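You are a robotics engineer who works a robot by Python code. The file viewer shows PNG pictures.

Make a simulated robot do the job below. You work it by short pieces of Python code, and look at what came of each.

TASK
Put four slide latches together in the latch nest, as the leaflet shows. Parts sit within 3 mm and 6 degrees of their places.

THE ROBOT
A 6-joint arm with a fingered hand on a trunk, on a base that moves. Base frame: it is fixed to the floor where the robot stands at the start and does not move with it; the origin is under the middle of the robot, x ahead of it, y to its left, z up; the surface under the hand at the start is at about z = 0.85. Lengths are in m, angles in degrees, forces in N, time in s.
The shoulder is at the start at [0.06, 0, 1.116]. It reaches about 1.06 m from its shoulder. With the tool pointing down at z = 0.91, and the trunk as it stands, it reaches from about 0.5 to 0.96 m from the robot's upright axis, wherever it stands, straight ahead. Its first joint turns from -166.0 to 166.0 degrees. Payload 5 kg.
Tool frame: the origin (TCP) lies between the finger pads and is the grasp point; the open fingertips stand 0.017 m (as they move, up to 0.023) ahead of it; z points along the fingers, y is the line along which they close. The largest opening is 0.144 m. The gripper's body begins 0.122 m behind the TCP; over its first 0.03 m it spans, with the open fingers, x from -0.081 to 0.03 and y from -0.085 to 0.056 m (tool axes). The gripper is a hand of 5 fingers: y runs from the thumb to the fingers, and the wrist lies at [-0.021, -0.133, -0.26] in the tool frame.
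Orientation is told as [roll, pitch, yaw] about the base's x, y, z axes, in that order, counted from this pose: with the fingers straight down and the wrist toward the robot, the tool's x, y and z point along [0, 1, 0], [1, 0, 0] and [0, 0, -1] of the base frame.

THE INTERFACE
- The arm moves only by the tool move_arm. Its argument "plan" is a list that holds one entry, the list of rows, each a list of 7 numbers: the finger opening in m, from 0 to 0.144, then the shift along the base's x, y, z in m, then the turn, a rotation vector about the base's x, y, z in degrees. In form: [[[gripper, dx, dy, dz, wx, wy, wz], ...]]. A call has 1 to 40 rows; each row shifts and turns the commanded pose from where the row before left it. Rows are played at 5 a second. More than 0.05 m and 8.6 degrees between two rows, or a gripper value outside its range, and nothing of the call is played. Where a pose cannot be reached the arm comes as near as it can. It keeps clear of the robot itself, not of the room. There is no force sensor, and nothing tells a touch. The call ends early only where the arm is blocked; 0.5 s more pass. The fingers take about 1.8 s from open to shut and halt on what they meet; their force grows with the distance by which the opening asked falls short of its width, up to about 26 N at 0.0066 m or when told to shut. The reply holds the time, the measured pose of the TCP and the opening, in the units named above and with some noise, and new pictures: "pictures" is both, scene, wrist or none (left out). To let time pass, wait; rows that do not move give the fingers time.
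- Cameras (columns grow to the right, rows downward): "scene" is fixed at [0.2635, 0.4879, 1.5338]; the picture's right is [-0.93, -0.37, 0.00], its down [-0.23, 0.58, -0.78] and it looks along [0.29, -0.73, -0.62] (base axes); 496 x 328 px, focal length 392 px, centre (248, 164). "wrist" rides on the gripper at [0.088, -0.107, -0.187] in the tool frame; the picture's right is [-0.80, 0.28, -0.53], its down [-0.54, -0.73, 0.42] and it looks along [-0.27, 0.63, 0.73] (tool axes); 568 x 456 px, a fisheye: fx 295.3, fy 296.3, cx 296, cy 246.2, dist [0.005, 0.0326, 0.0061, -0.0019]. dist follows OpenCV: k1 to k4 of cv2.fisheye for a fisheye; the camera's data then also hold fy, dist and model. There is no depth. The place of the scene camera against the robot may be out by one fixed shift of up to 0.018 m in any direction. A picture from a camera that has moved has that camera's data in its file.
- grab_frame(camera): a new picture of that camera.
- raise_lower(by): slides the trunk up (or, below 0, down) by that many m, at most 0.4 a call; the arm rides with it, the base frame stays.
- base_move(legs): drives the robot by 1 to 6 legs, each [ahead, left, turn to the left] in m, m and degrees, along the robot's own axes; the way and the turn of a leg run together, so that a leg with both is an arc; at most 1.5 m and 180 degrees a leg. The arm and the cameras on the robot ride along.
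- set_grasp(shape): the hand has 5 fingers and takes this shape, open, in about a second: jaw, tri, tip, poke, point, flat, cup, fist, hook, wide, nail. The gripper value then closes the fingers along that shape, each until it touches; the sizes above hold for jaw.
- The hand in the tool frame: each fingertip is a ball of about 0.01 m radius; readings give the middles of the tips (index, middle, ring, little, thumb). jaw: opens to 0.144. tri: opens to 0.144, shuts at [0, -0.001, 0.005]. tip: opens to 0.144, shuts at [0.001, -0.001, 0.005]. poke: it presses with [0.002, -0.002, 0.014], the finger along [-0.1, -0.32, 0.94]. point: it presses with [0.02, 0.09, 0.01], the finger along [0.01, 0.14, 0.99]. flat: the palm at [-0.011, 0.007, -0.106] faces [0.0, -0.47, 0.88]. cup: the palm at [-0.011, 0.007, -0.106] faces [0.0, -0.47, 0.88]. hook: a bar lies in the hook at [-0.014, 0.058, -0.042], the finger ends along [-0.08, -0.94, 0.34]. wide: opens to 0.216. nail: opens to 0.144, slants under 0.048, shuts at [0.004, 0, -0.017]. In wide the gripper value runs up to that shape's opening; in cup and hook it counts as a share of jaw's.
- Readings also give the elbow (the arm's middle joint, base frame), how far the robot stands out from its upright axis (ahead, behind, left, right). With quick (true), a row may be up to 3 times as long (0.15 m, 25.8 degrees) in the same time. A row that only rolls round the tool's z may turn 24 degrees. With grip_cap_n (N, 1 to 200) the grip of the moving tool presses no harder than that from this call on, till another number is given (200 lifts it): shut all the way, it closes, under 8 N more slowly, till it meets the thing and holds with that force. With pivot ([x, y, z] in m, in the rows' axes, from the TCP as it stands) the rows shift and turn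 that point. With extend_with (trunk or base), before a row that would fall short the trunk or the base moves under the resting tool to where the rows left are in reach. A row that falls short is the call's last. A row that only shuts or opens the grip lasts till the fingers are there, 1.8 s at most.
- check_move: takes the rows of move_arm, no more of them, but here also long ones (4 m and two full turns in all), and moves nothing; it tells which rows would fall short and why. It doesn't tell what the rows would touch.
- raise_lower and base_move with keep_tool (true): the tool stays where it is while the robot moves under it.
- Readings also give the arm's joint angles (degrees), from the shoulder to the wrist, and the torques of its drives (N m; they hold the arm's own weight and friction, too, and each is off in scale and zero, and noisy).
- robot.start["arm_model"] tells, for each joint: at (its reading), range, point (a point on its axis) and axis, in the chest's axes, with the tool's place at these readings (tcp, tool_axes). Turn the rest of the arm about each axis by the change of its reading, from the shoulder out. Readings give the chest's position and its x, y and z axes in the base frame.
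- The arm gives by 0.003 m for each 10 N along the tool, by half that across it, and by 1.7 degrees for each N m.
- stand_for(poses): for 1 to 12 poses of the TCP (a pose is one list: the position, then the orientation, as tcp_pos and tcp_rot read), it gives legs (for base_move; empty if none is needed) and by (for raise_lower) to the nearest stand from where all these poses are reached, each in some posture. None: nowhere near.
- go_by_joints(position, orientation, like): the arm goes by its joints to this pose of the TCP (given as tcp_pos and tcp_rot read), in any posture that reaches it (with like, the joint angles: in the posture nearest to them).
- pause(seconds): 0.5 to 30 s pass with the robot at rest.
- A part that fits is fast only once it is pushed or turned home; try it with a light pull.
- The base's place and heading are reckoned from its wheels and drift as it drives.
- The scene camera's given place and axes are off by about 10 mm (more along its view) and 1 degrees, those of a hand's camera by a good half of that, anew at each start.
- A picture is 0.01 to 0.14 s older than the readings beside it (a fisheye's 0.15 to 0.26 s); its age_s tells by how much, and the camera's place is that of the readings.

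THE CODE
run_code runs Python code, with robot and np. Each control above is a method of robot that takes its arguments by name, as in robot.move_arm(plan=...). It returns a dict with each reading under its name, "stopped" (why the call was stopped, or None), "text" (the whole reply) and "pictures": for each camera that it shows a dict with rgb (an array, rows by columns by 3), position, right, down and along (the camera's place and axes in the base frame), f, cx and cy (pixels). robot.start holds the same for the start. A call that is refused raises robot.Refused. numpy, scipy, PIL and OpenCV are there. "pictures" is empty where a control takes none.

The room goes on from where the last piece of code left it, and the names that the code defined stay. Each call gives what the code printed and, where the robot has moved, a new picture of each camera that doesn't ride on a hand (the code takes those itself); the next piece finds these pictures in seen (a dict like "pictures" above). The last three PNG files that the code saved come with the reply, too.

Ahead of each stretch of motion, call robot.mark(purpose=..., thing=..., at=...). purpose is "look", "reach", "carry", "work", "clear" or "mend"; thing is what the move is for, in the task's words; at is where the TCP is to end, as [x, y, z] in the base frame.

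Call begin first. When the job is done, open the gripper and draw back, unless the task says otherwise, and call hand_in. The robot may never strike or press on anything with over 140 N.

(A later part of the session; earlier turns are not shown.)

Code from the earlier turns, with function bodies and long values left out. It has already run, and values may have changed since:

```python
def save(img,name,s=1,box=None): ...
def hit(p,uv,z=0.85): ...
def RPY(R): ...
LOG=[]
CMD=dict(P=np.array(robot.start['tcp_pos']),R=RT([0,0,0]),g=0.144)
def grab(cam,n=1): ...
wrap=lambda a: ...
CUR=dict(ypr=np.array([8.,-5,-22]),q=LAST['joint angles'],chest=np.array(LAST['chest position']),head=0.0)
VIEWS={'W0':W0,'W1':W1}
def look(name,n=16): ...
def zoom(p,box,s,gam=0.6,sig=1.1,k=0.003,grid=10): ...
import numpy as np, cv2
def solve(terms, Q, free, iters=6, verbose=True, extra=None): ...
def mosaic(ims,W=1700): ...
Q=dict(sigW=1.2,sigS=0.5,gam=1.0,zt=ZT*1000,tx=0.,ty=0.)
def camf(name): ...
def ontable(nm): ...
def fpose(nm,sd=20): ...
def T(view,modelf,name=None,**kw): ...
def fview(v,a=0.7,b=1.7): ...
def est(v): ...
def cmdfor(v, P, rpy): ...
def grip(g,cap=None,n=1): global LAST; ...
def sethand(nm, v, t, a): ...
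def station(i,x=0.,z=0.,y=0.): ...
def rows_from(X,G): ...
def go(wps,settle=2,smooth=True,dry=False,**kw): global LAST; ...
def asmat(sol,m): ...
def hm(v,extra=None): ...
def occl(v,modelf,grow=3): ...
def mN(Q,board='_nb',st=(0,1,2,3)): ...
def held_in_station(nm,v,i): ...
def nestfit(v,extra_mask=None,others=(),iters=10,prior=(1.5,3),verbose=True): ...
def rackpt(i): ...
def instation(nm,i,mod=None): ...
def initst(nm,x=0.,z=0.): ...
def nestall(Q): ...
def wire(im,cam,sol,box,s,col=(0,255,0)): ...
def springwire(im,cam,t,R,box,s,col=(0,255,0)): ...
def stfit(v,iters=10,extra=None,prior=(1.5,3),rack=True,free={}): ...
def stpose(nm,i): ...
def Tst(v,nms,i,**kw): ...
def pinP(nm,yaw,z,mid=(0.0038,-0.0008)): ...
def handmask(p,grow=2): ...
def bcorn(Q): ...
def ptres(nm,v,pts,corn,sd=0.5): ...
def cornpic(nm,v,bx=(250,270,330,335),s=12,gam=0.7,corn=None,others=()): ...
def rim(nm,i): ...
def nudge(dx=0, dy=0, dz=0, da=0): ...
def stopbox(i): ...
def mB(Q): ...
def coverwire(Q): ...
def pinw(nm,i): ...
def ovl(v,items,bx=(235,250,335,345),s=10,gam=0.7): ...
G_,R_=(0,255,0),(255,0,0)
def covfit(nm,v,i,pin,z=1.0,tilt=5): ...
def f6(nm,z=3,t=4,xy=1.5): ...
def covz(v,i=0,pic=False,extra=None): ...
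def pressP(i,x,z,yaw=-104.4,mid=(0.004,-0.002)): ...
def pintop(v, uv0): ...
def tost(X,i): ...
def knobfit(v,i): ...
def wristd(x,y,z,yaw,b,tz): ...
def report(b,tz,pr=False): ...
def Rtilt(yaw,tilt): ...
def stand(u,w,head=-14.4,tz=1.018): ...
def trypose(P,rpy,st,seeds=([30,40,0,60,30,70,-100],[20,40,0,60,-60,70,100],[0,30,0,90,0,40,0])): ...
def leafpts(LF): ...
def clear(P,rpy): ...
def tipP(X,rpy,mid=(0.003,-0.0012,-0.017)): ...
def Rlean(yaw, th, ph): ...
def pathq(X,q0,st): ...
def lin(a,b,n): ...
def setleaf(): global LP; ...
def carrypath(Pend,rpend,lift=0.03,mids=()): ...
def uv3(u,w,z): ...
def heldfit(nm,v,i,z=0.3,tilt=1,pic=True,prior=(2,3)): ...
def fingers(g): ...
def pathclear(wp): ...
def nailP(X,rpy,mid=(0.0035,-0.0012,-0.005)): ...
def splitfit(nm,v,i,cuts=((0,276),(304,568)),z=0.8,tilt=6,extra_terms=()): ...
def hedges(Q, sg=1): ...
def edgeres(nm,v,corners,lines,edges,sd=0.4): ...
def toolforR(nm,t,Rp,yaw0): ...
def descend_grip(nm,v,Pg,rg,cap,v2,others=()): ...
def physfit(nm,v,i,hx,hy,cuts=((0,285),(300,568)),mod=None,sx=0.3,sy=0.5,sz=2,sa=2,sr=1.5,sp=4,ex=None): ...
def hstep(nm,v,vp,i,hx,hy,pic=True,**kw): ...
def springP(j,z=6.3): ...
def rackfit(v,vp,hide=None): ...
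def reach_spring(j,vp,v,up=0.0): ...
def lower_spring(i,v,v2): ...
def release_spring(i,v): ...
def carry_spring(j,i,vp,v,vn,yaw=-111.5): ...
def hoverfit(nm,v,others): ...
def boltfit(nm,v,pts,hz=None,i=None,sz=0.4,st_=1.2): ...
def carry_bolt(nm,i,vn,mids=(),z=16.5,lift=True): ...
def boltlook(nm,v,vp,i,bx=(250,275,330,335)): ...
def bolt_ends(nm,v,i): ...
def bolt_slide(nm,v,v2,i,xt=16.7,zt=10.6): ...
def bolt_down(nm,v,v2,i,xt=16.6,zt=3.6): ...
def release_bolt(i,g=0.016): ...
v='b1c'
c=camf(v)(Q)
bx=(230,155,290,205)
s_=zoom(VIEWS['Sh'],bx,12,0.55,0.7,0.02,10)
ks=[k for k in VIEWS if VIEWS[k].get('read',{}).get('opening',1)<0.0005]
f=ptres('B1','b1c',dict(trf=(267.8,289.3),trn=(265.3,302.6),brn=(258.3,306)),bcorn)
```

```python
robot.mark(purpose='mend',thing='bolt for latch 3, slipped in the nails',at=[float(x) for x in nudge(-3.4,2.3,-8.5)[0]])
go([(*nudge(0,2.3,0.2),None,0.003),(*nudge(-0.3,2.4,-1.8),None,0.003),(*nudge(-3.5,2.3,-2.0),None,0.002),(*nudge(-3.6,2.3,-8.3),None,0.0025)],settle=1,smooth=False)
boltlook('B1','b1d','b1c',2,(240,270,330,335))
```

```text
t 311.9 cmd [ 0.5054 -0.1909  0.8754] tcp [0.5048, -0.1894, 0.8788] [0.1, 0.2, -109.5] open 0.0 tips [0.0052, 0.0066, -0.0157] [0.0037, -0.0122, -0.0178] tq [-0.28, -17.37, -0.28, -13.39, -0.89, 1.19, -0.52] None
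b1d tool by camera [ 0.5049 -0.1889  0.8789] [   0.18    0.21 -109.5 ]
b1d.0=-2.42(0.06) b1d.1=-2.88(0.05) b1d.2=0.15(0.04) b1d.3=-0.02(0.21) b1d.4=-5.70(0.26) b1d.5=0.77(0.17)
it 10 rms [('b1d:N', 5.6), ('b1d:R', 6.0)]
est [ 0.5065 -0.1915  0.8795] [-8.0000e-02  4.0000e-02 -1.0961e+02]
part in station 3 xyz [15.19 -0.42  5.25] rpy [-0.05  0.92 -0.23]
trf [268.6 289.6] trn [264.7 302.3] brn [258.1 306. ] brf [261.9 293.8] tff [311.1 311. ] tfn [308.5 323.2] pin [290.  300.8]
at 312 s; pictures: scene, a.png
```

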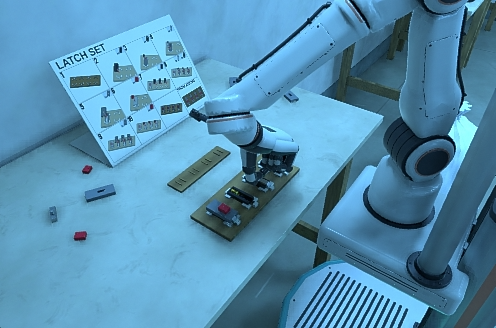

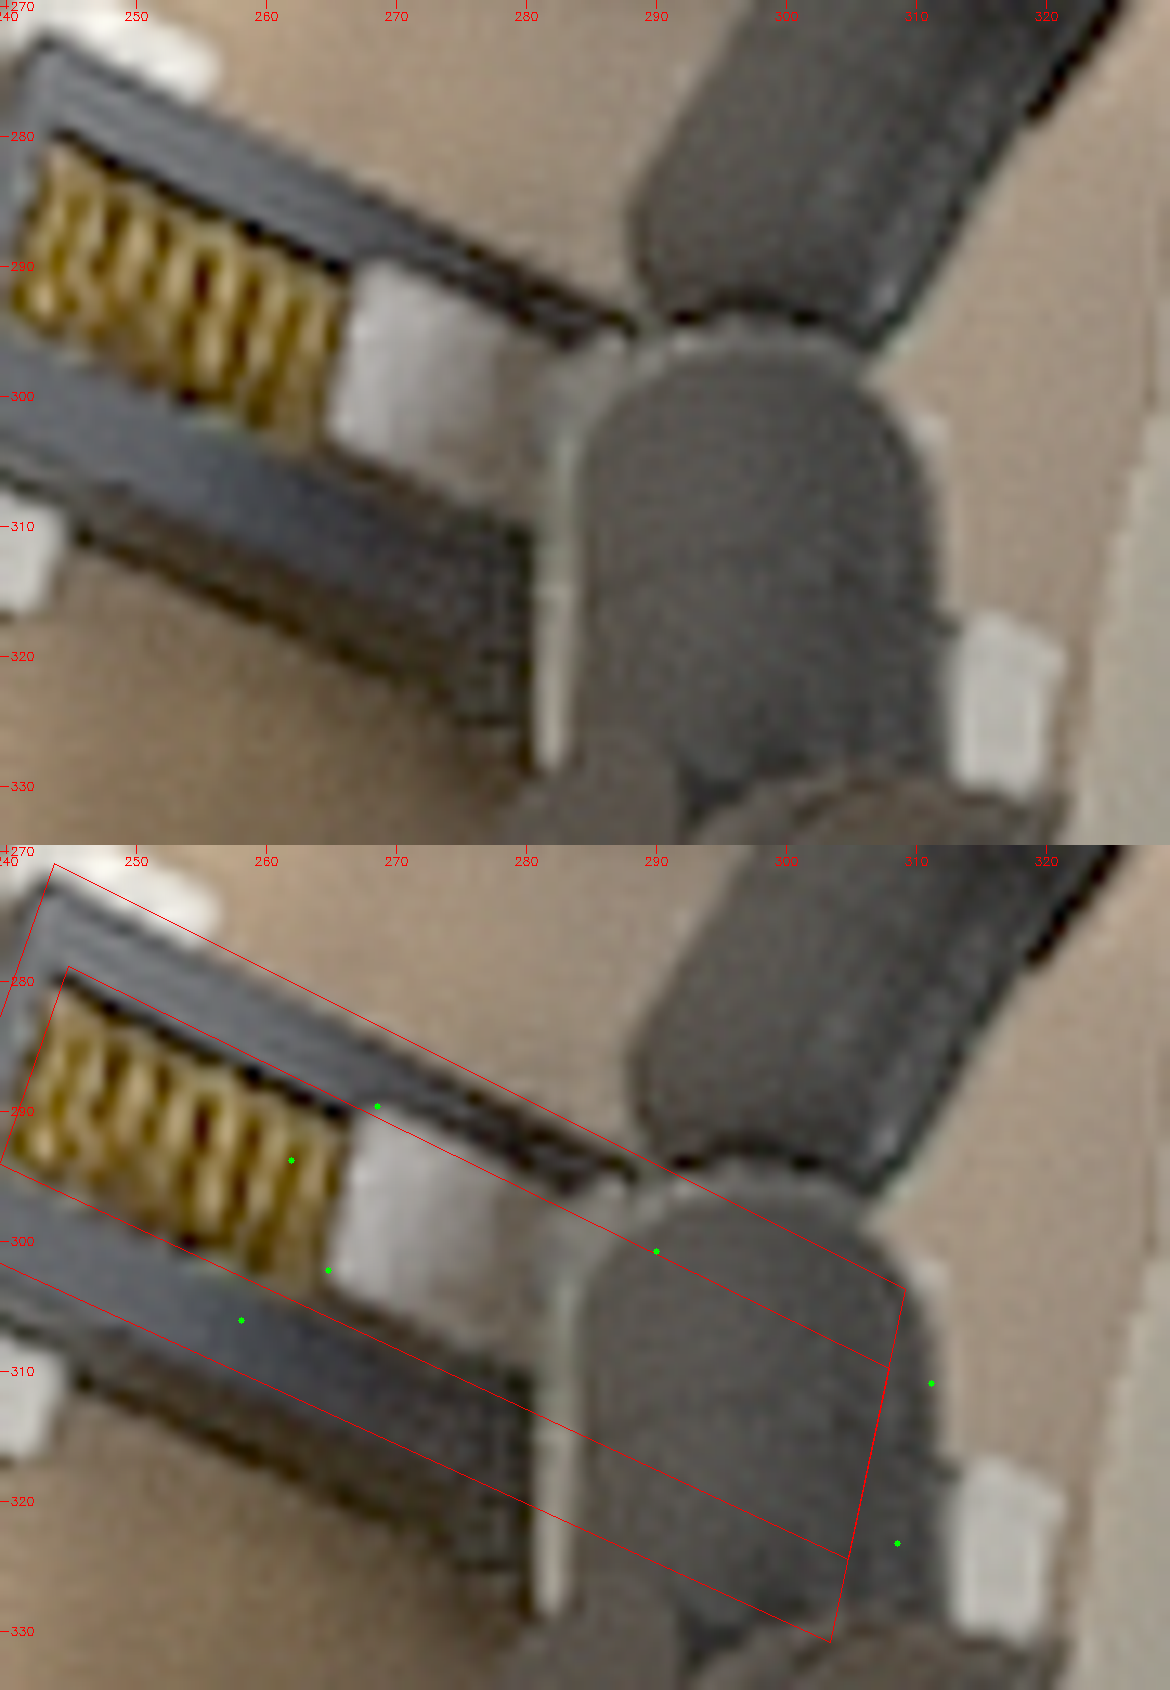

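```python
release_bolt(2,0.012)
yaw=wrap(Q['B4a']+90);Pg=pinP('B4',yaw,0.8562,(0.0056,-0.0012))
robot.mark(purpose='reach',thing='bolt for latch 2',at=[float(x) for x in Pg])
P0=CMD['P'].copy();r0=CUR['ypr'].copy()
go([(P0+[0,0,0.012],r0,None,0.006),(P0+[0.018,0.035,0.036],r0+[0,0,10],None,0.025)],settle=1)
v='b1e';look(v,12);camf(v)
for j in range(6):Q[v+'.%d'%j]=Q['b1d.%d'%j]
stfit(v,prior=(2,3))
save(np.hstack([ovl(v,[],(235,165,355,305),6,0.6),ovl(v,[(pinw('Bs3',2),G_),(pinw('Bs4',3),G_),(rim('Hs3',2),R_),(rim('Hs4',3),R_)],(235,165,355,305),6,0.6)]),'a.png')
```

```text
t 313.4 tcp [0.5044, -0.1911, 0.876] [0.0, 0.2, -109.5] open 0.0115 tips [0.0036, 0.0176, -0.0156] [0.0035, -0.0172, -0.0182] tq [-1.4, -18.76, -0.31, -14.54, -1.05, 1.42, -0.53]
t 315.2 cmd [ 0.5234 -0.1559  0.9114] tcp [0.523, -0.1552, 0.9105] [-0.1, -0.1, -99.5] open 0.0116 tips [0.0036, 0.0176, -0.0156] [0.0035, -0.0172, -0.0182] tq [-1.82, -19.05, -0.5, -14.8, -1.17, 1.05, -0.49] None
b1e tool by camera [ 0.5225 -0.1541  0.9121] [-4.000e-02 -3.000e-02 -9.952e+01]
b1e.0=-2.28(0.05) b1e.1=-2.67(0.06) b1e.2=0.95(0.04) b1e.3=-2.09(0.20) b1e.4=-4.80(0.20) b1e.5=-0.43(0.14)
it 10 rms [('b1e:N', 6.4), ('b1e:R', 5.1)]
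est [ 0.5244 -0.1571  0.912 ] [ -0.19  -0.28 -99.59]
at 315 s; pictures: scene, a.png
```

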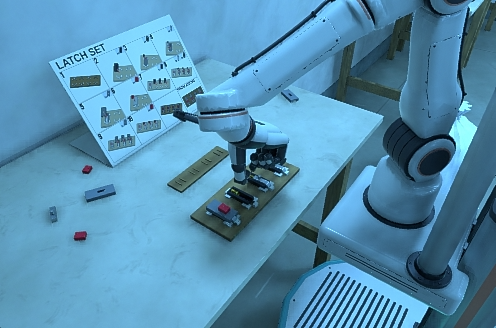

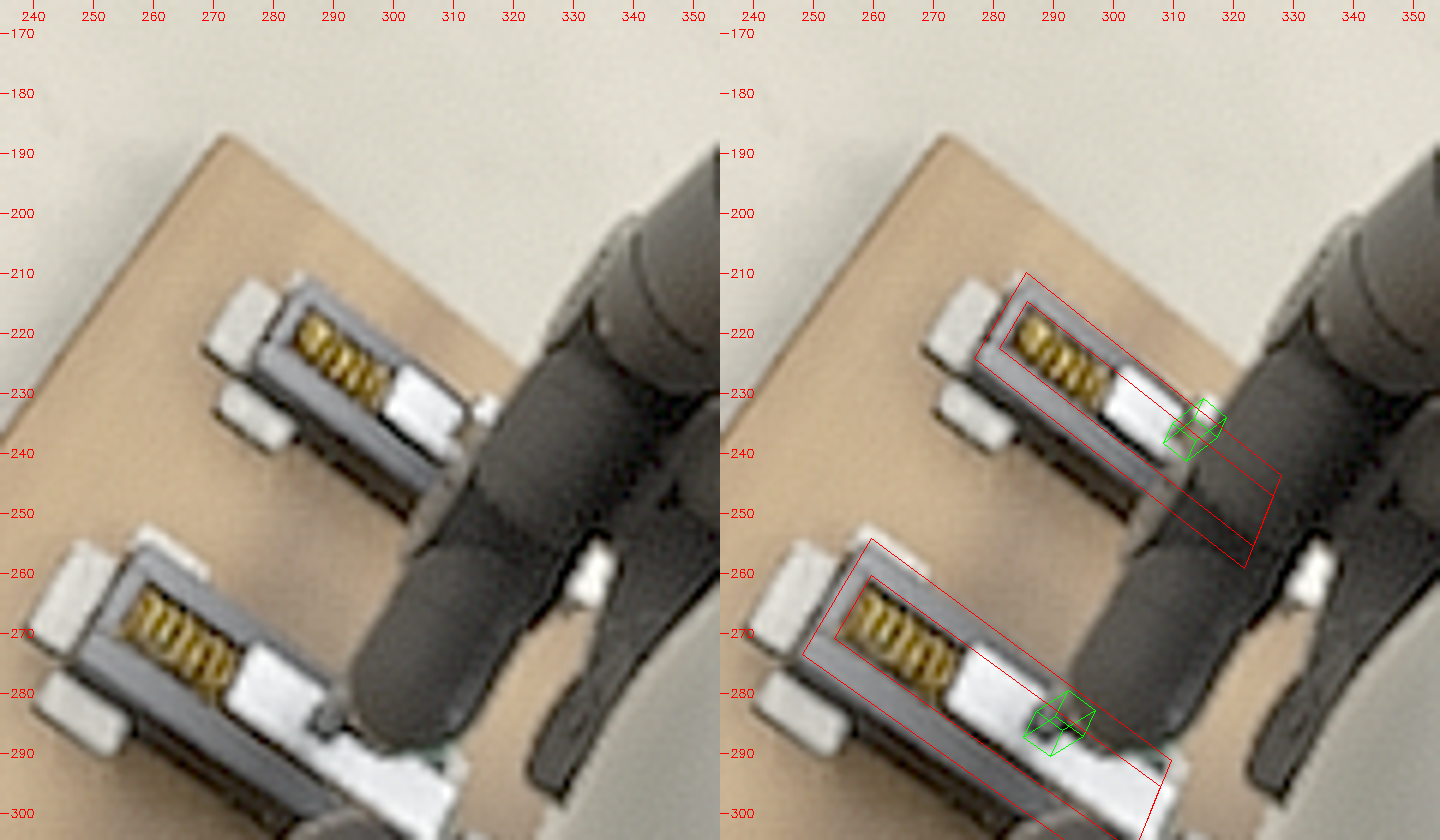

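```python
wp=[(np.array([0.68,-0.10,0.925]),[0,0,-45],None,0.04),(Pg+[-0.05,-0.035,0.05],[0,0,yaw-12],None,0.04),(Pg+[0,0,0.024],[0,0,yaw],None,0.025)]
go(wp,dry=True);pathclear(wp)
go(wp,settle=3)
v='b4a';look(v,12);camf(v)
save(ovl(v,[(ontable(n),G_) for n in('B4','K3','C2','K4')],(40,110,400,456),4),'a.png')
```

```text
rows 27 err 0.0 max step [ 1.  5.  0.  8.  9.  6. 14.] min [-50.   4.   0.  50. -63.  31. -52.] max [-34.  53.   0. 120.   9. 101. 112.] end [-34.  53.   0.  50.   9.  52. -52.]
leaflet [((111, 'littlek'), 16), ((115, 'littlek'), 17), ((116, 'littlek'), 15)] last ((153, 'thb0'), 22)
t 321.7 cmd [0.9245 0.0818 0.8802] tcp [0.9238, 0.0821, 0.8809] [0.2, -0.2, 46.2] open 0.0116 tips [0.0036, 0.0176, -0.0156] [0.0035, -0.0172, -0.0182] tq [-1.4, -40.57, -0.79, -21.1, 1.21, -0.61, -0.39] None
b4a tool by camera [0.924  0.0814 0.8821] [2.400e-01 3.000e-02 4.607e+01]
at 322 s; pictures: scene, a.png
```

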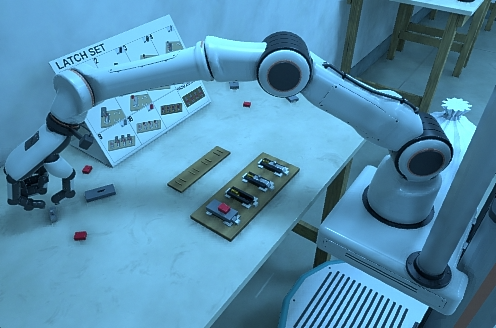

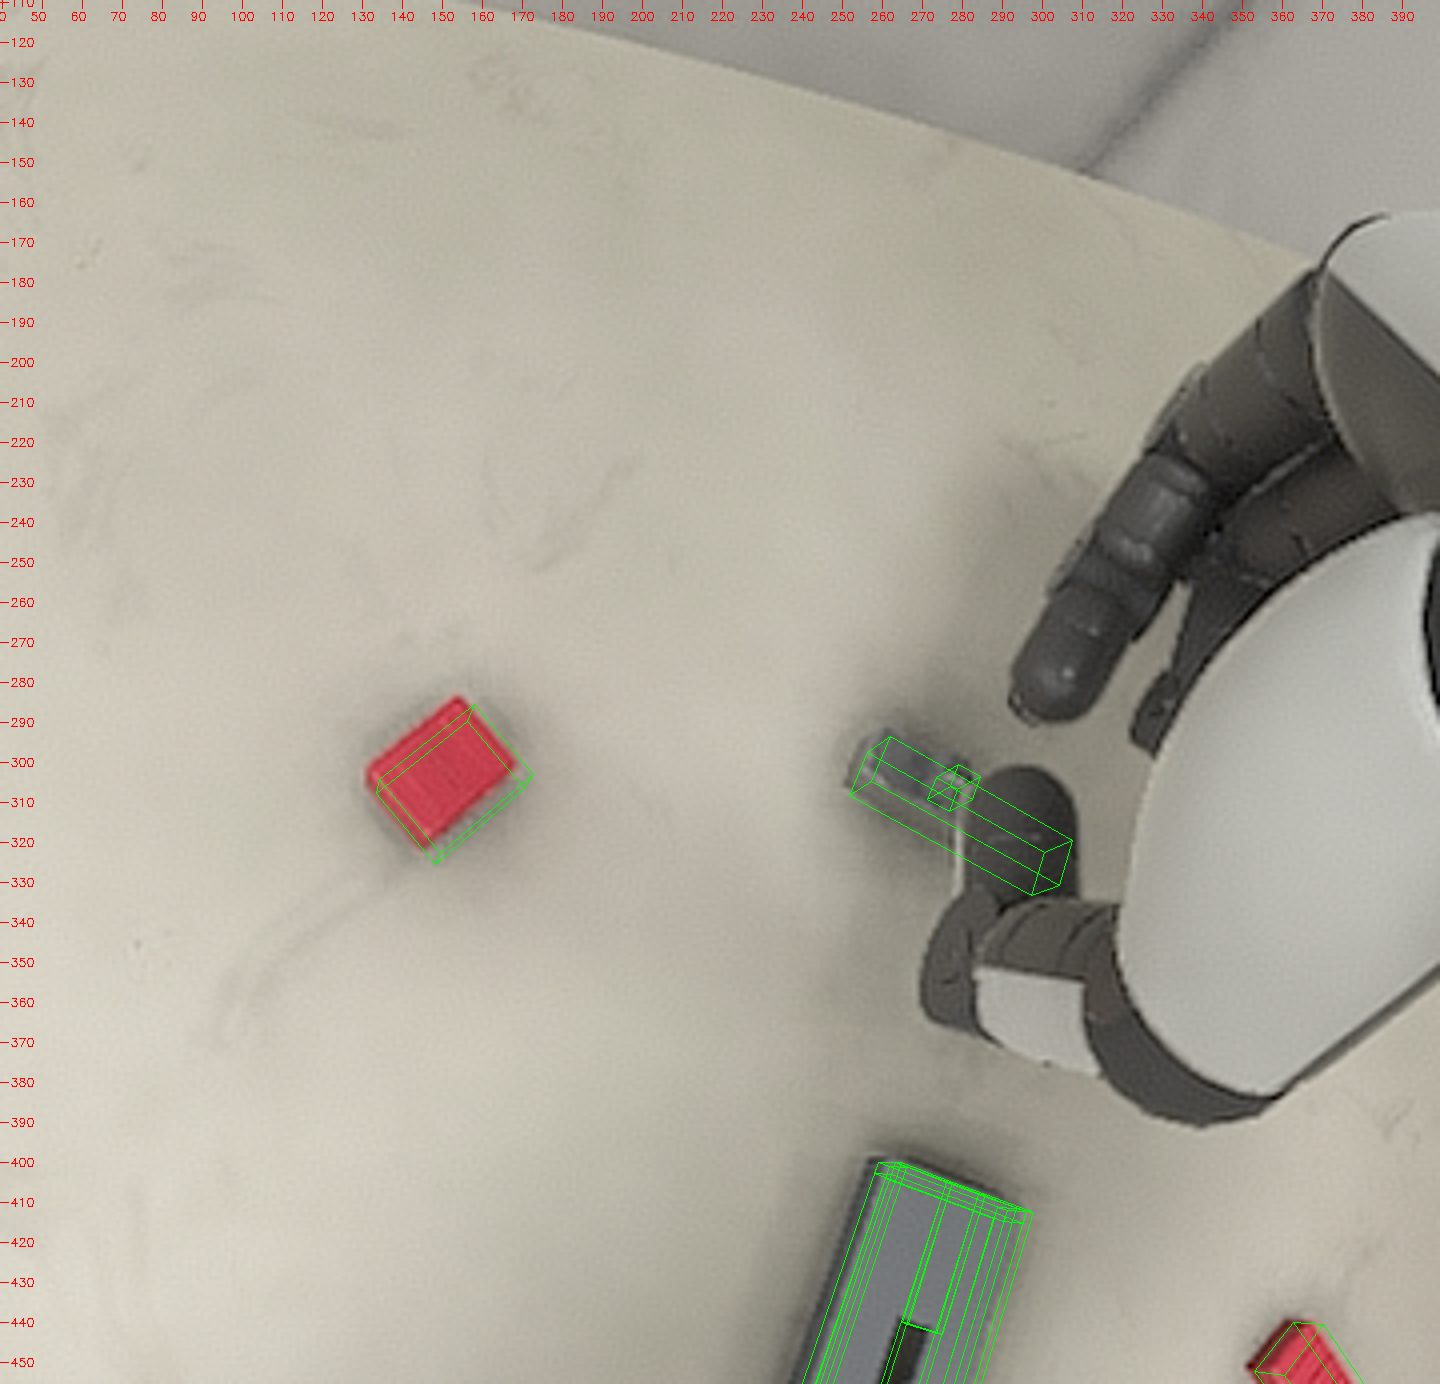

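```python
v='b4a';nms=('B4','K3','C2','K4')
ts=[T(v,ontable(n),n,margin=5) for n in nms]
solve(ts,Q,fview(v,2,2.0),iters=15);print(np.round(est(v)[0],4),np.round(RPY(est(v)[1]),2))
for n,t in zip(nms,ts):
    F=fpose(n,3);F[n+'a']=(.7,None,1.0 if n=='B4' else 10);solve([t],Q,F,iters=10)
save(mosaic([t.pic(4) for t in ts],1480),'b.png')
yaw=wrap(Q['B4a']+90);Pg=pinP('B4',yaw,0.8566,(0.0056,-0.0012))
P,rp=cmdfor(v,Pg,[0,0,yaw]);rp=CUR['ypr'].copy()
go([(P+[0,0,0.012],rp,None,0.012),(P,rp,None,0.005)],settle=2)
v='b4b';look(v,12);camf(v)
for j in range(6):Q[v+'.%d'%j]=Q['b4a.%d'%j]
ts=[T(v,ontable(n),n,margin=5) for n in nms];solve(ts,Q,fview(v,2,2.0),iters=15);print(np.round(est(v)[0],4),np.round(RPY(est(v)[1]),2),np.round(Pg,4))
bx=(258,278,328,332)
save(mosaic([ovl('b3b',[],bx,10,0.7),ovl(v,[],bx,10,0.7)],1400),'a.png')
```

```text
b4a.0=0.79(0.17) b4a.1=0.81(0.18) b4a.2=1.39(0.14) b4a.3=5.59(0.75) b4a.4=-5.57(0.78) b4a.5=3.81(0.53)
it 15 rms [('b4a:B4', 4.8), ('b4a:K3', 3.4), ('b4a:C2', 2.1), ('b4a:K4', 4.4)]
[0.9262 0.079  0.8816] [-0.22  0.17 45.92]
B4x=927.63(0.25) B4y=79.22(0.25) B4a=-42.60(0.77)
it 6 rms [('b4a:B4', 4.0)]
K3x=823.22(0.07) K3y=110.58(0.06) K3a=27.57(0.36)
it 3 rms [('b4a:K3', 3.3)]
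C2x=869.47(0.09) C2y=-18.24(0.09) C2a=-133.10(0.20)
it 8 rms [('b4a:C2', 2.1)]
K4x=958.91(0.13) K4y=-79.25(0.12) K4a=-77.19(0.73)
it 6 rms [('b4a:K4', 3.9)]
t 323.8 cmd [0.9246 0.0849 0.8552] tcp [0.9218, 0.0849, 0.8567] [0.2, -0.1, 46.2] open 0.0116 tips [0.0036, 0.0176, -0.0156] [0.0035, -0.0172, -0.0182] tq [-1.12, -40.82, -0.5, -20.92, 1.34, -0.71, -0.47] None
b4b tool by camera [0.9239 0.0854 0.8558] [3.000e-01 1.000e-02 4.605e+01]
b4b.0=1.81(0.12) b4b.1=2.13(0.18) b4b.2=-0.28(0.12) b4b.3=2.14(0.82) b4b.4=-4.14(0.47) b4b.5=2.11(0.52)
it 15 rms [('b4b:B4', 4.2), ('b4b:K3', 3.5), ('b4b:C2', 2.0), ('b4b:K4', 3.6)]
[0.9255 0.082  0.8565] [2.000e-02 1.000e-02 4.598e+01] [0.9262 0.0822 0.8566]
at 324 s; pictures: scene, b.png, a.png
```

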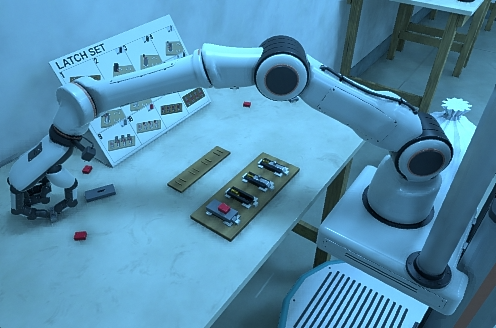

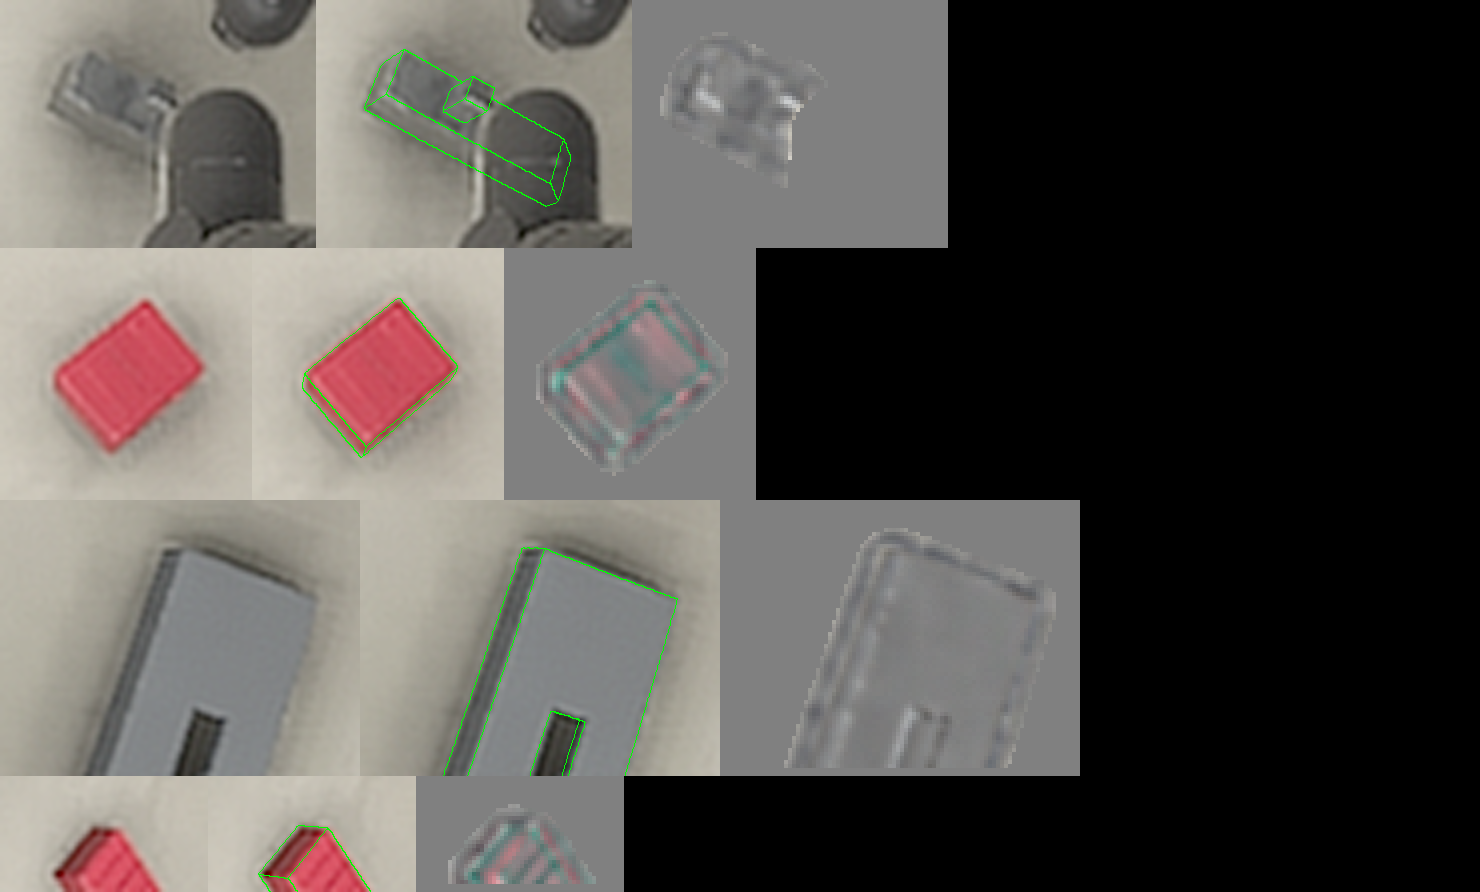

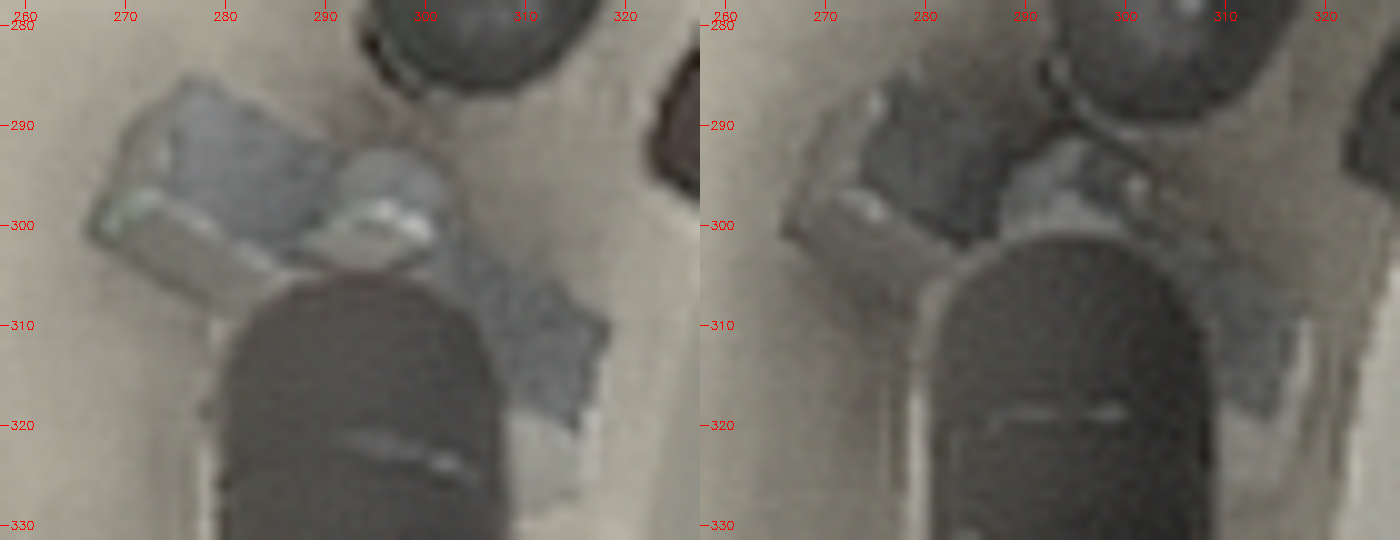

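```python
grip(0,10)
v='b4c';look(v,12);camf(v)
for j in range(6):Q[v+'.%d'%j]=Q['b4b.%d'%j]
sethand('B4',v,[Q['B4x'],Q['B4y'],850],Q['B4a']);print([round(Q['B4h'+k],2) for k in 'xyzrpa'])
save(mosaic([ovl(v,[],bx,10,0.6),cornpic('B4',v,bx,10,0.6,bcorn)],1400),'a.png')
```

```text
t 325.1 tcp [0.9217, 0.0848, 0.8566] [0.2, -0.2, 46.2] open 0.0039 tips [0.005, 0.0109, -0.017] [0.0031, -0.0121, -0.0184] tq [-2.14, -42.22, -0.6, -21.4, 1.27, -0.73, -0.28]
b4c tool by camera [0.9238 0.0854 0.8557] [ 0.3   0.   46.05]
[-0.48, -3.48, -6.42, 0.01, -0.02, -88.58]
trf [276.8 284.3] trn [272.3 296.5] brn [265.5 300.7] brf [269.9 288.9] tff [319.1 308.6] tfn [315.9 320.6] pin [298.  296.1]
at 325 s; pictures: scene, a.png
```

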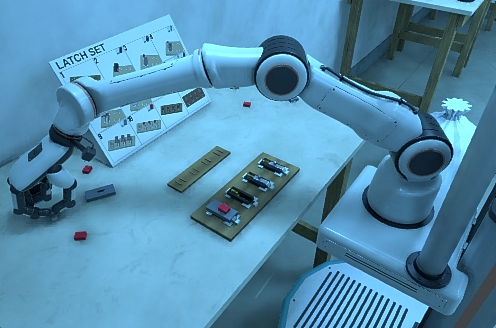

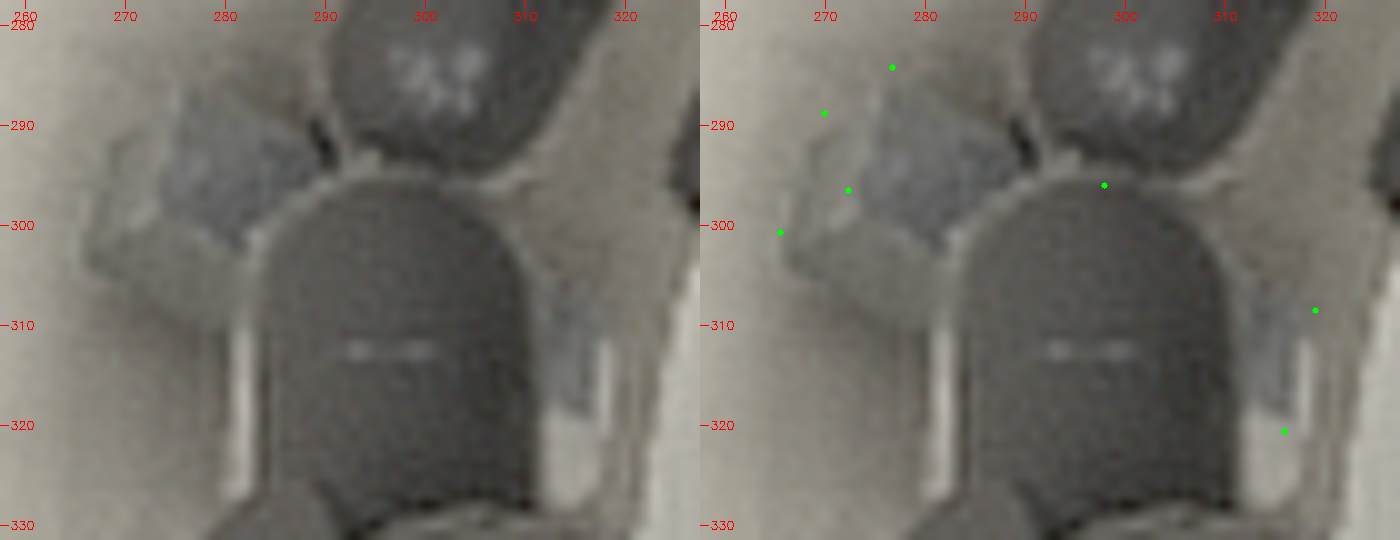

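```python
boltfit('B4','b4c',dict(trf=(276.3,286),trn=(272.8,298.6),brn=(266.2,303.3),tfn=(316.3,320.3)),-6.6)
Q['B4hz']=-7.2;Q['Hs2y']=-0.5;Q['Hs2a']=-0.5
robot.mark(purpose='carry',thing='bolt for latch 2',at=[float(x) for x in station(1,14.7,10.6)])
carry_bolt('B4',1,'s2c',[(np.array([0.78,-0.05,0.897]),[0,0,-25]),(station(1,-70,40,0),[0,0,-90])],z=18)
boltlook('B4','b4d','s2c',1,(240,270,330,335))
```

```text
B4hx=-0.82(0.52) B4hy=-4.00(0.37) B4hz=-6.67(0.39) B4ha=-85.57(0.85) B4hr=-0.82(1.82) B4hp=0.33(0.97)
it 3 rms []
res [ 0.1  0.1 -0.1  0.1 -0.5 -0.3  0.5  0.1]
t 332.4 cmd [ 0.5214 -0.1184  0.8841] tcp [0.5218, -0.1174, 0.8852] [0.0, 0.2, -109.0] open 0.0039 tips [0.005, 0.0109, -0.017] [0.0031, -0.0121, -0.0184] tq [-0.85, -21.41, -0.43, -15.12, -1.0, 1.53, -0.51] None
b4d tool by camera [ 0.5216 -0.1168  0.8842] [ 2.0000e-02  3.4000e-01 -1.0899e+02]
b4d.0=0.36(0.06) b4d.1=-2.58(0.06) b4d.2=-1.81(0.04) b4d.3=-2.17(0.20) b4d.4=-2.13(0.23) b4d.5=-0.58(0.16)
it 9 rms [('b4d:N', 5.8), ('b4d:R', 6.0)]
est [ 0.5225 -0.1186  0.8871] [-2.00e-02  1.60e-01 -1.09e+02]
part in station 2 xyz [20.91 -2.94 18.92] rpy [-0.98  0.33 -0.18]
trf [276.1 286.3] trn [272.4 299. ] brn [265.4 303.2] brf [269.2 291. ] tff [318.8 308.3] tfn [316.4 320.5] pin [298.  297.3]
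at 332 s; pictures: scene, a.png
```

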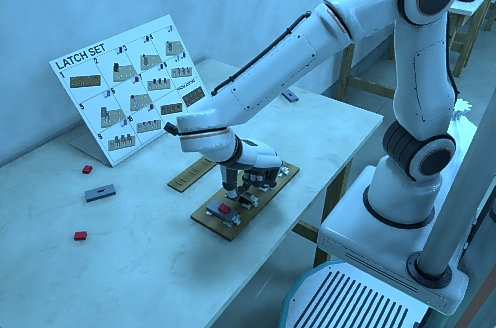

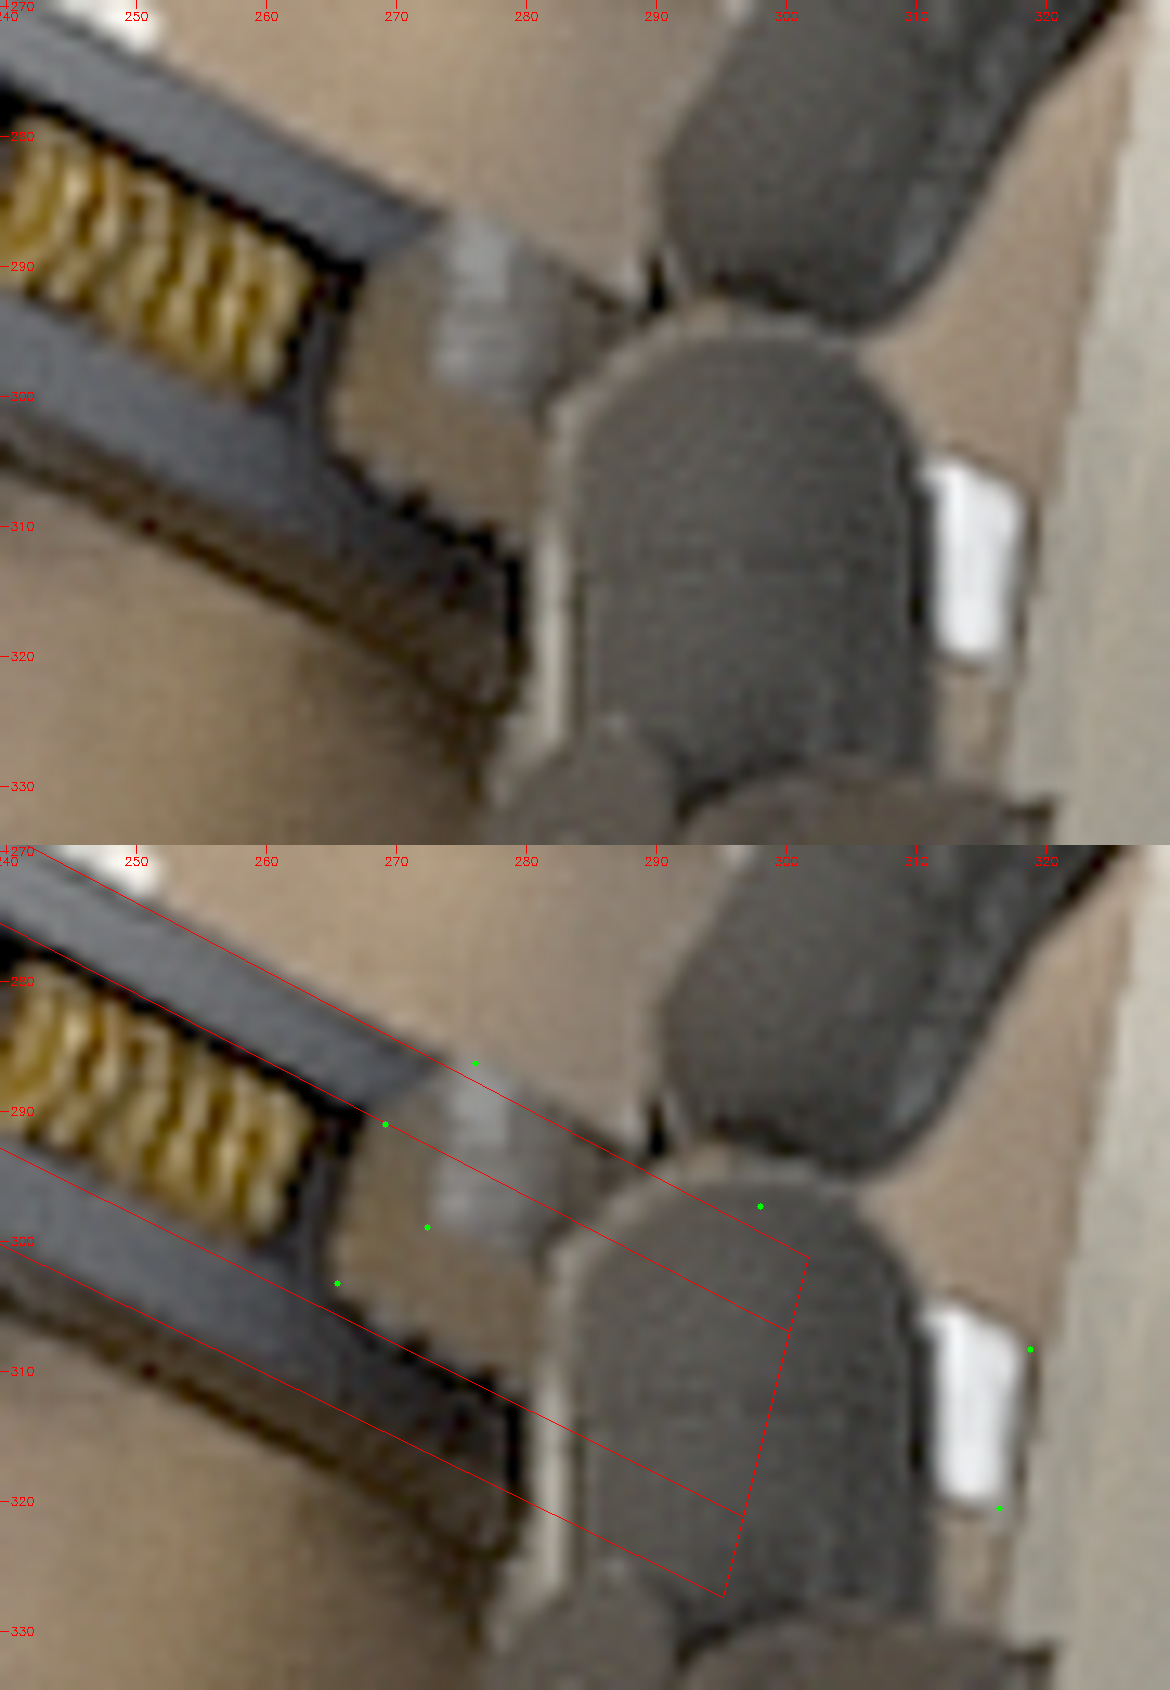

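```python
Q['B4hz']=-6.9;Q['Hs2y']=-0.6
boltfit('B4','b4d',dict(trf=(276.2,286.3),trn=(272.6,298.8),brn=(265.2,303.6),tff=(318.5,308.3),tfn=(316.2,320.6)),-6.8,1)
d,e=held_in_station('B4','b4d',1)
go([(*nudge(-0.6,-0.6-d[1],13.6-d[2]),None,0.003)],settle=2)
boltlook('B4','b4e','b4d',1,(240,270,330,335))
```

```text
B4hx=-1.21(0.44) B4hy=-3.73(0.32) B4hz=-6.83(0.39) B4ha=-85.47(0.65) B4hr=-1.37(1.70) B4hp=0.68(0.84)
it 2 rms []
res [-0.2  0.1 -0.2  0.2  0.1 -0.3  0.2  0.1  0.1 -0. ]
part in station 2 xyz [20.62 -3.3  19.28] rpy [-1.54  0.67 -0.08]
part in station 2 xyz [20.62 -3.3  19.28] rpy [-1.54  0.67 -0.08]
t 333.9 cmd [ 0.5213 -0.1212  0.8784] tcp [0.5207, -0.1208, 0.8792] [0.0, 0.2, -109.0] open 0.0039 tips [0.005, 0.0109, -0.017] [0.0031, -0.0121, -0.0184] tq [-1.32, -21.53, -0.57, -14.98, -1.02, 1.59, -0.44] None
b4e tool by camera [ 0.5206 -0.1191  0.8803] [ 7.000e-02  2.200e-01 -1.089e+02]
b4e.0=-1.94(0.06) b4e.1=-2.85(0.06) b4e.2=0.29(0.04) b4e.3=-0.42(0.20) b4e.4=-2.05(0.23) b4e.5=-0.88(0.16)
it 10 rms [('b4e:N', 5.8), ('b4e:R', 6.0)]
est [ 0.5226 -0.1218  0.8805] [ 3.0000e-02  1.3000e-01 -1.0898e+02]
part in station 2 xyz [19.75 -0.27 12.63] rpy [-1.5   0.72 -0.06]
trf [276.  286.3] trn [272.4 299. ] brn [265.3 303.3] brf [269.  291.1] tff [318.7 308.3] tfn [316.3 320.6] pin [298.  297.3]
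at 334 s; pictures: scene, a.png
```

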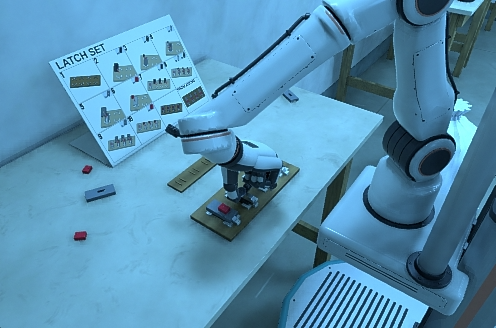

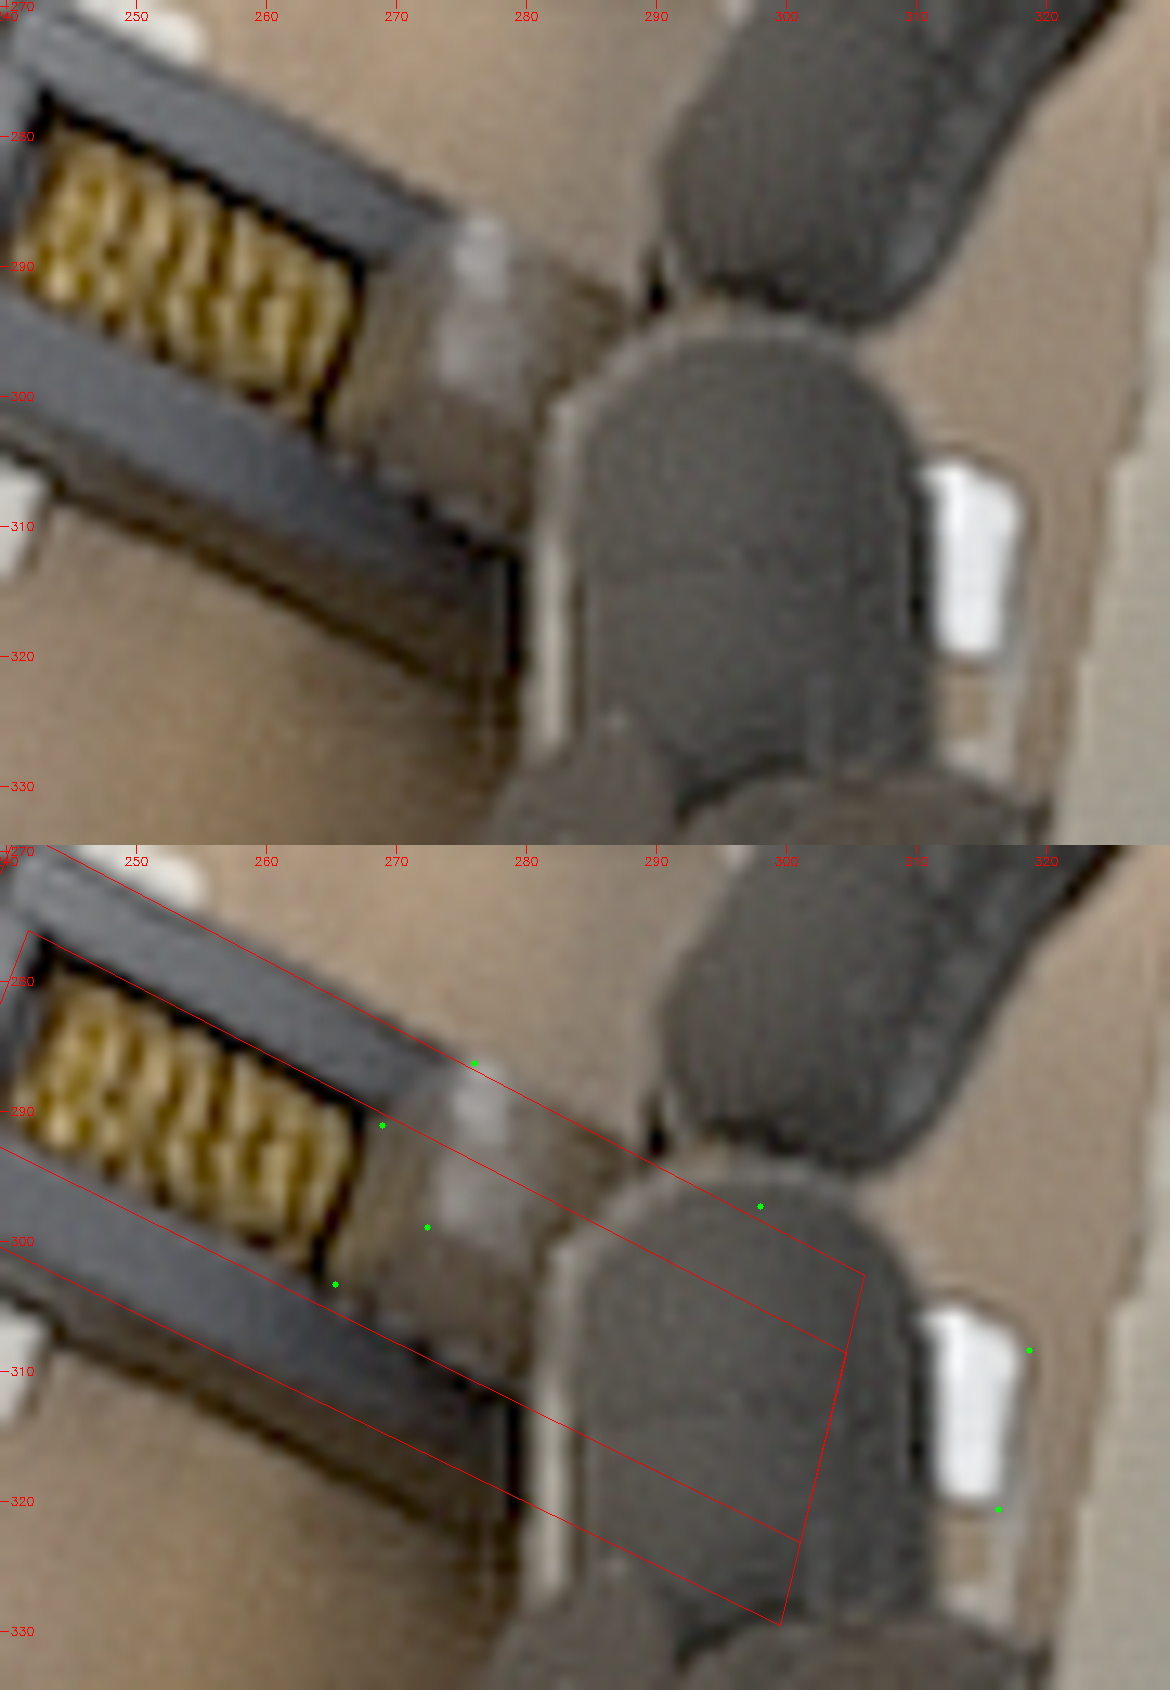

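```python
go([(*nudge(0,-0.2,-2.0),None,0.002),(*nudge(-3.3,-0.2,-2.1),None,0.0017),(*nudge(-3.4,-0.2,-2.6),None,0.002),(*nudge(-3.4,-0.2,-9.2),None,0.0024)],settle=1,smooth=False)
boltlook('B4','b4f','b4e',1,(240,270,330,335))
```

```text
t 335.8 cmd [ 0.5247 -0.1218  0.8692] tcp [0.5256, -0.1202, 0.8691] [0.1, 0.2, -109.1] open 0.0042 tips [0.005, 0.0109, -0.017] [0.0031, -0.0121, -0.0184] tq [-1.54, -21.79, -0.8, -14.15, -0.93, 1.46, -0.6] None
b4f tool by camera [ 0.525  -0.1205  0.8717] [ 6.0000e-02  1.5000e-01 -1.0901e+02]
b4f.0=-1.43(0.06) b4f.1=-2.32(0.06) b4f.2=0.08(0.03) b4f.3=-0.80(0.21) b4f.4=-1.35(0.24) b4f.5=-0.42(0.16)
it 5 rms [('b4f:N', 5.2), ('b4f:R', 6.2)]
est [ 0.5266 -0.1227  0.8721] [ 3.0000e-02  6.0000e-02 -1.0903e+02]
part in station 2 xyz [15.64 -0.34  4.24] rpy [-1.43  0.72 -0.12]
trf [276.  286.3] trn [272.4 299. ] brn [265.3 303.3] brf [269.  291.1] tff [318.7 308.3] tfn [316.3 320.6] pin [298.  297.3]
at 336 s; pictures: scene, a.png
```

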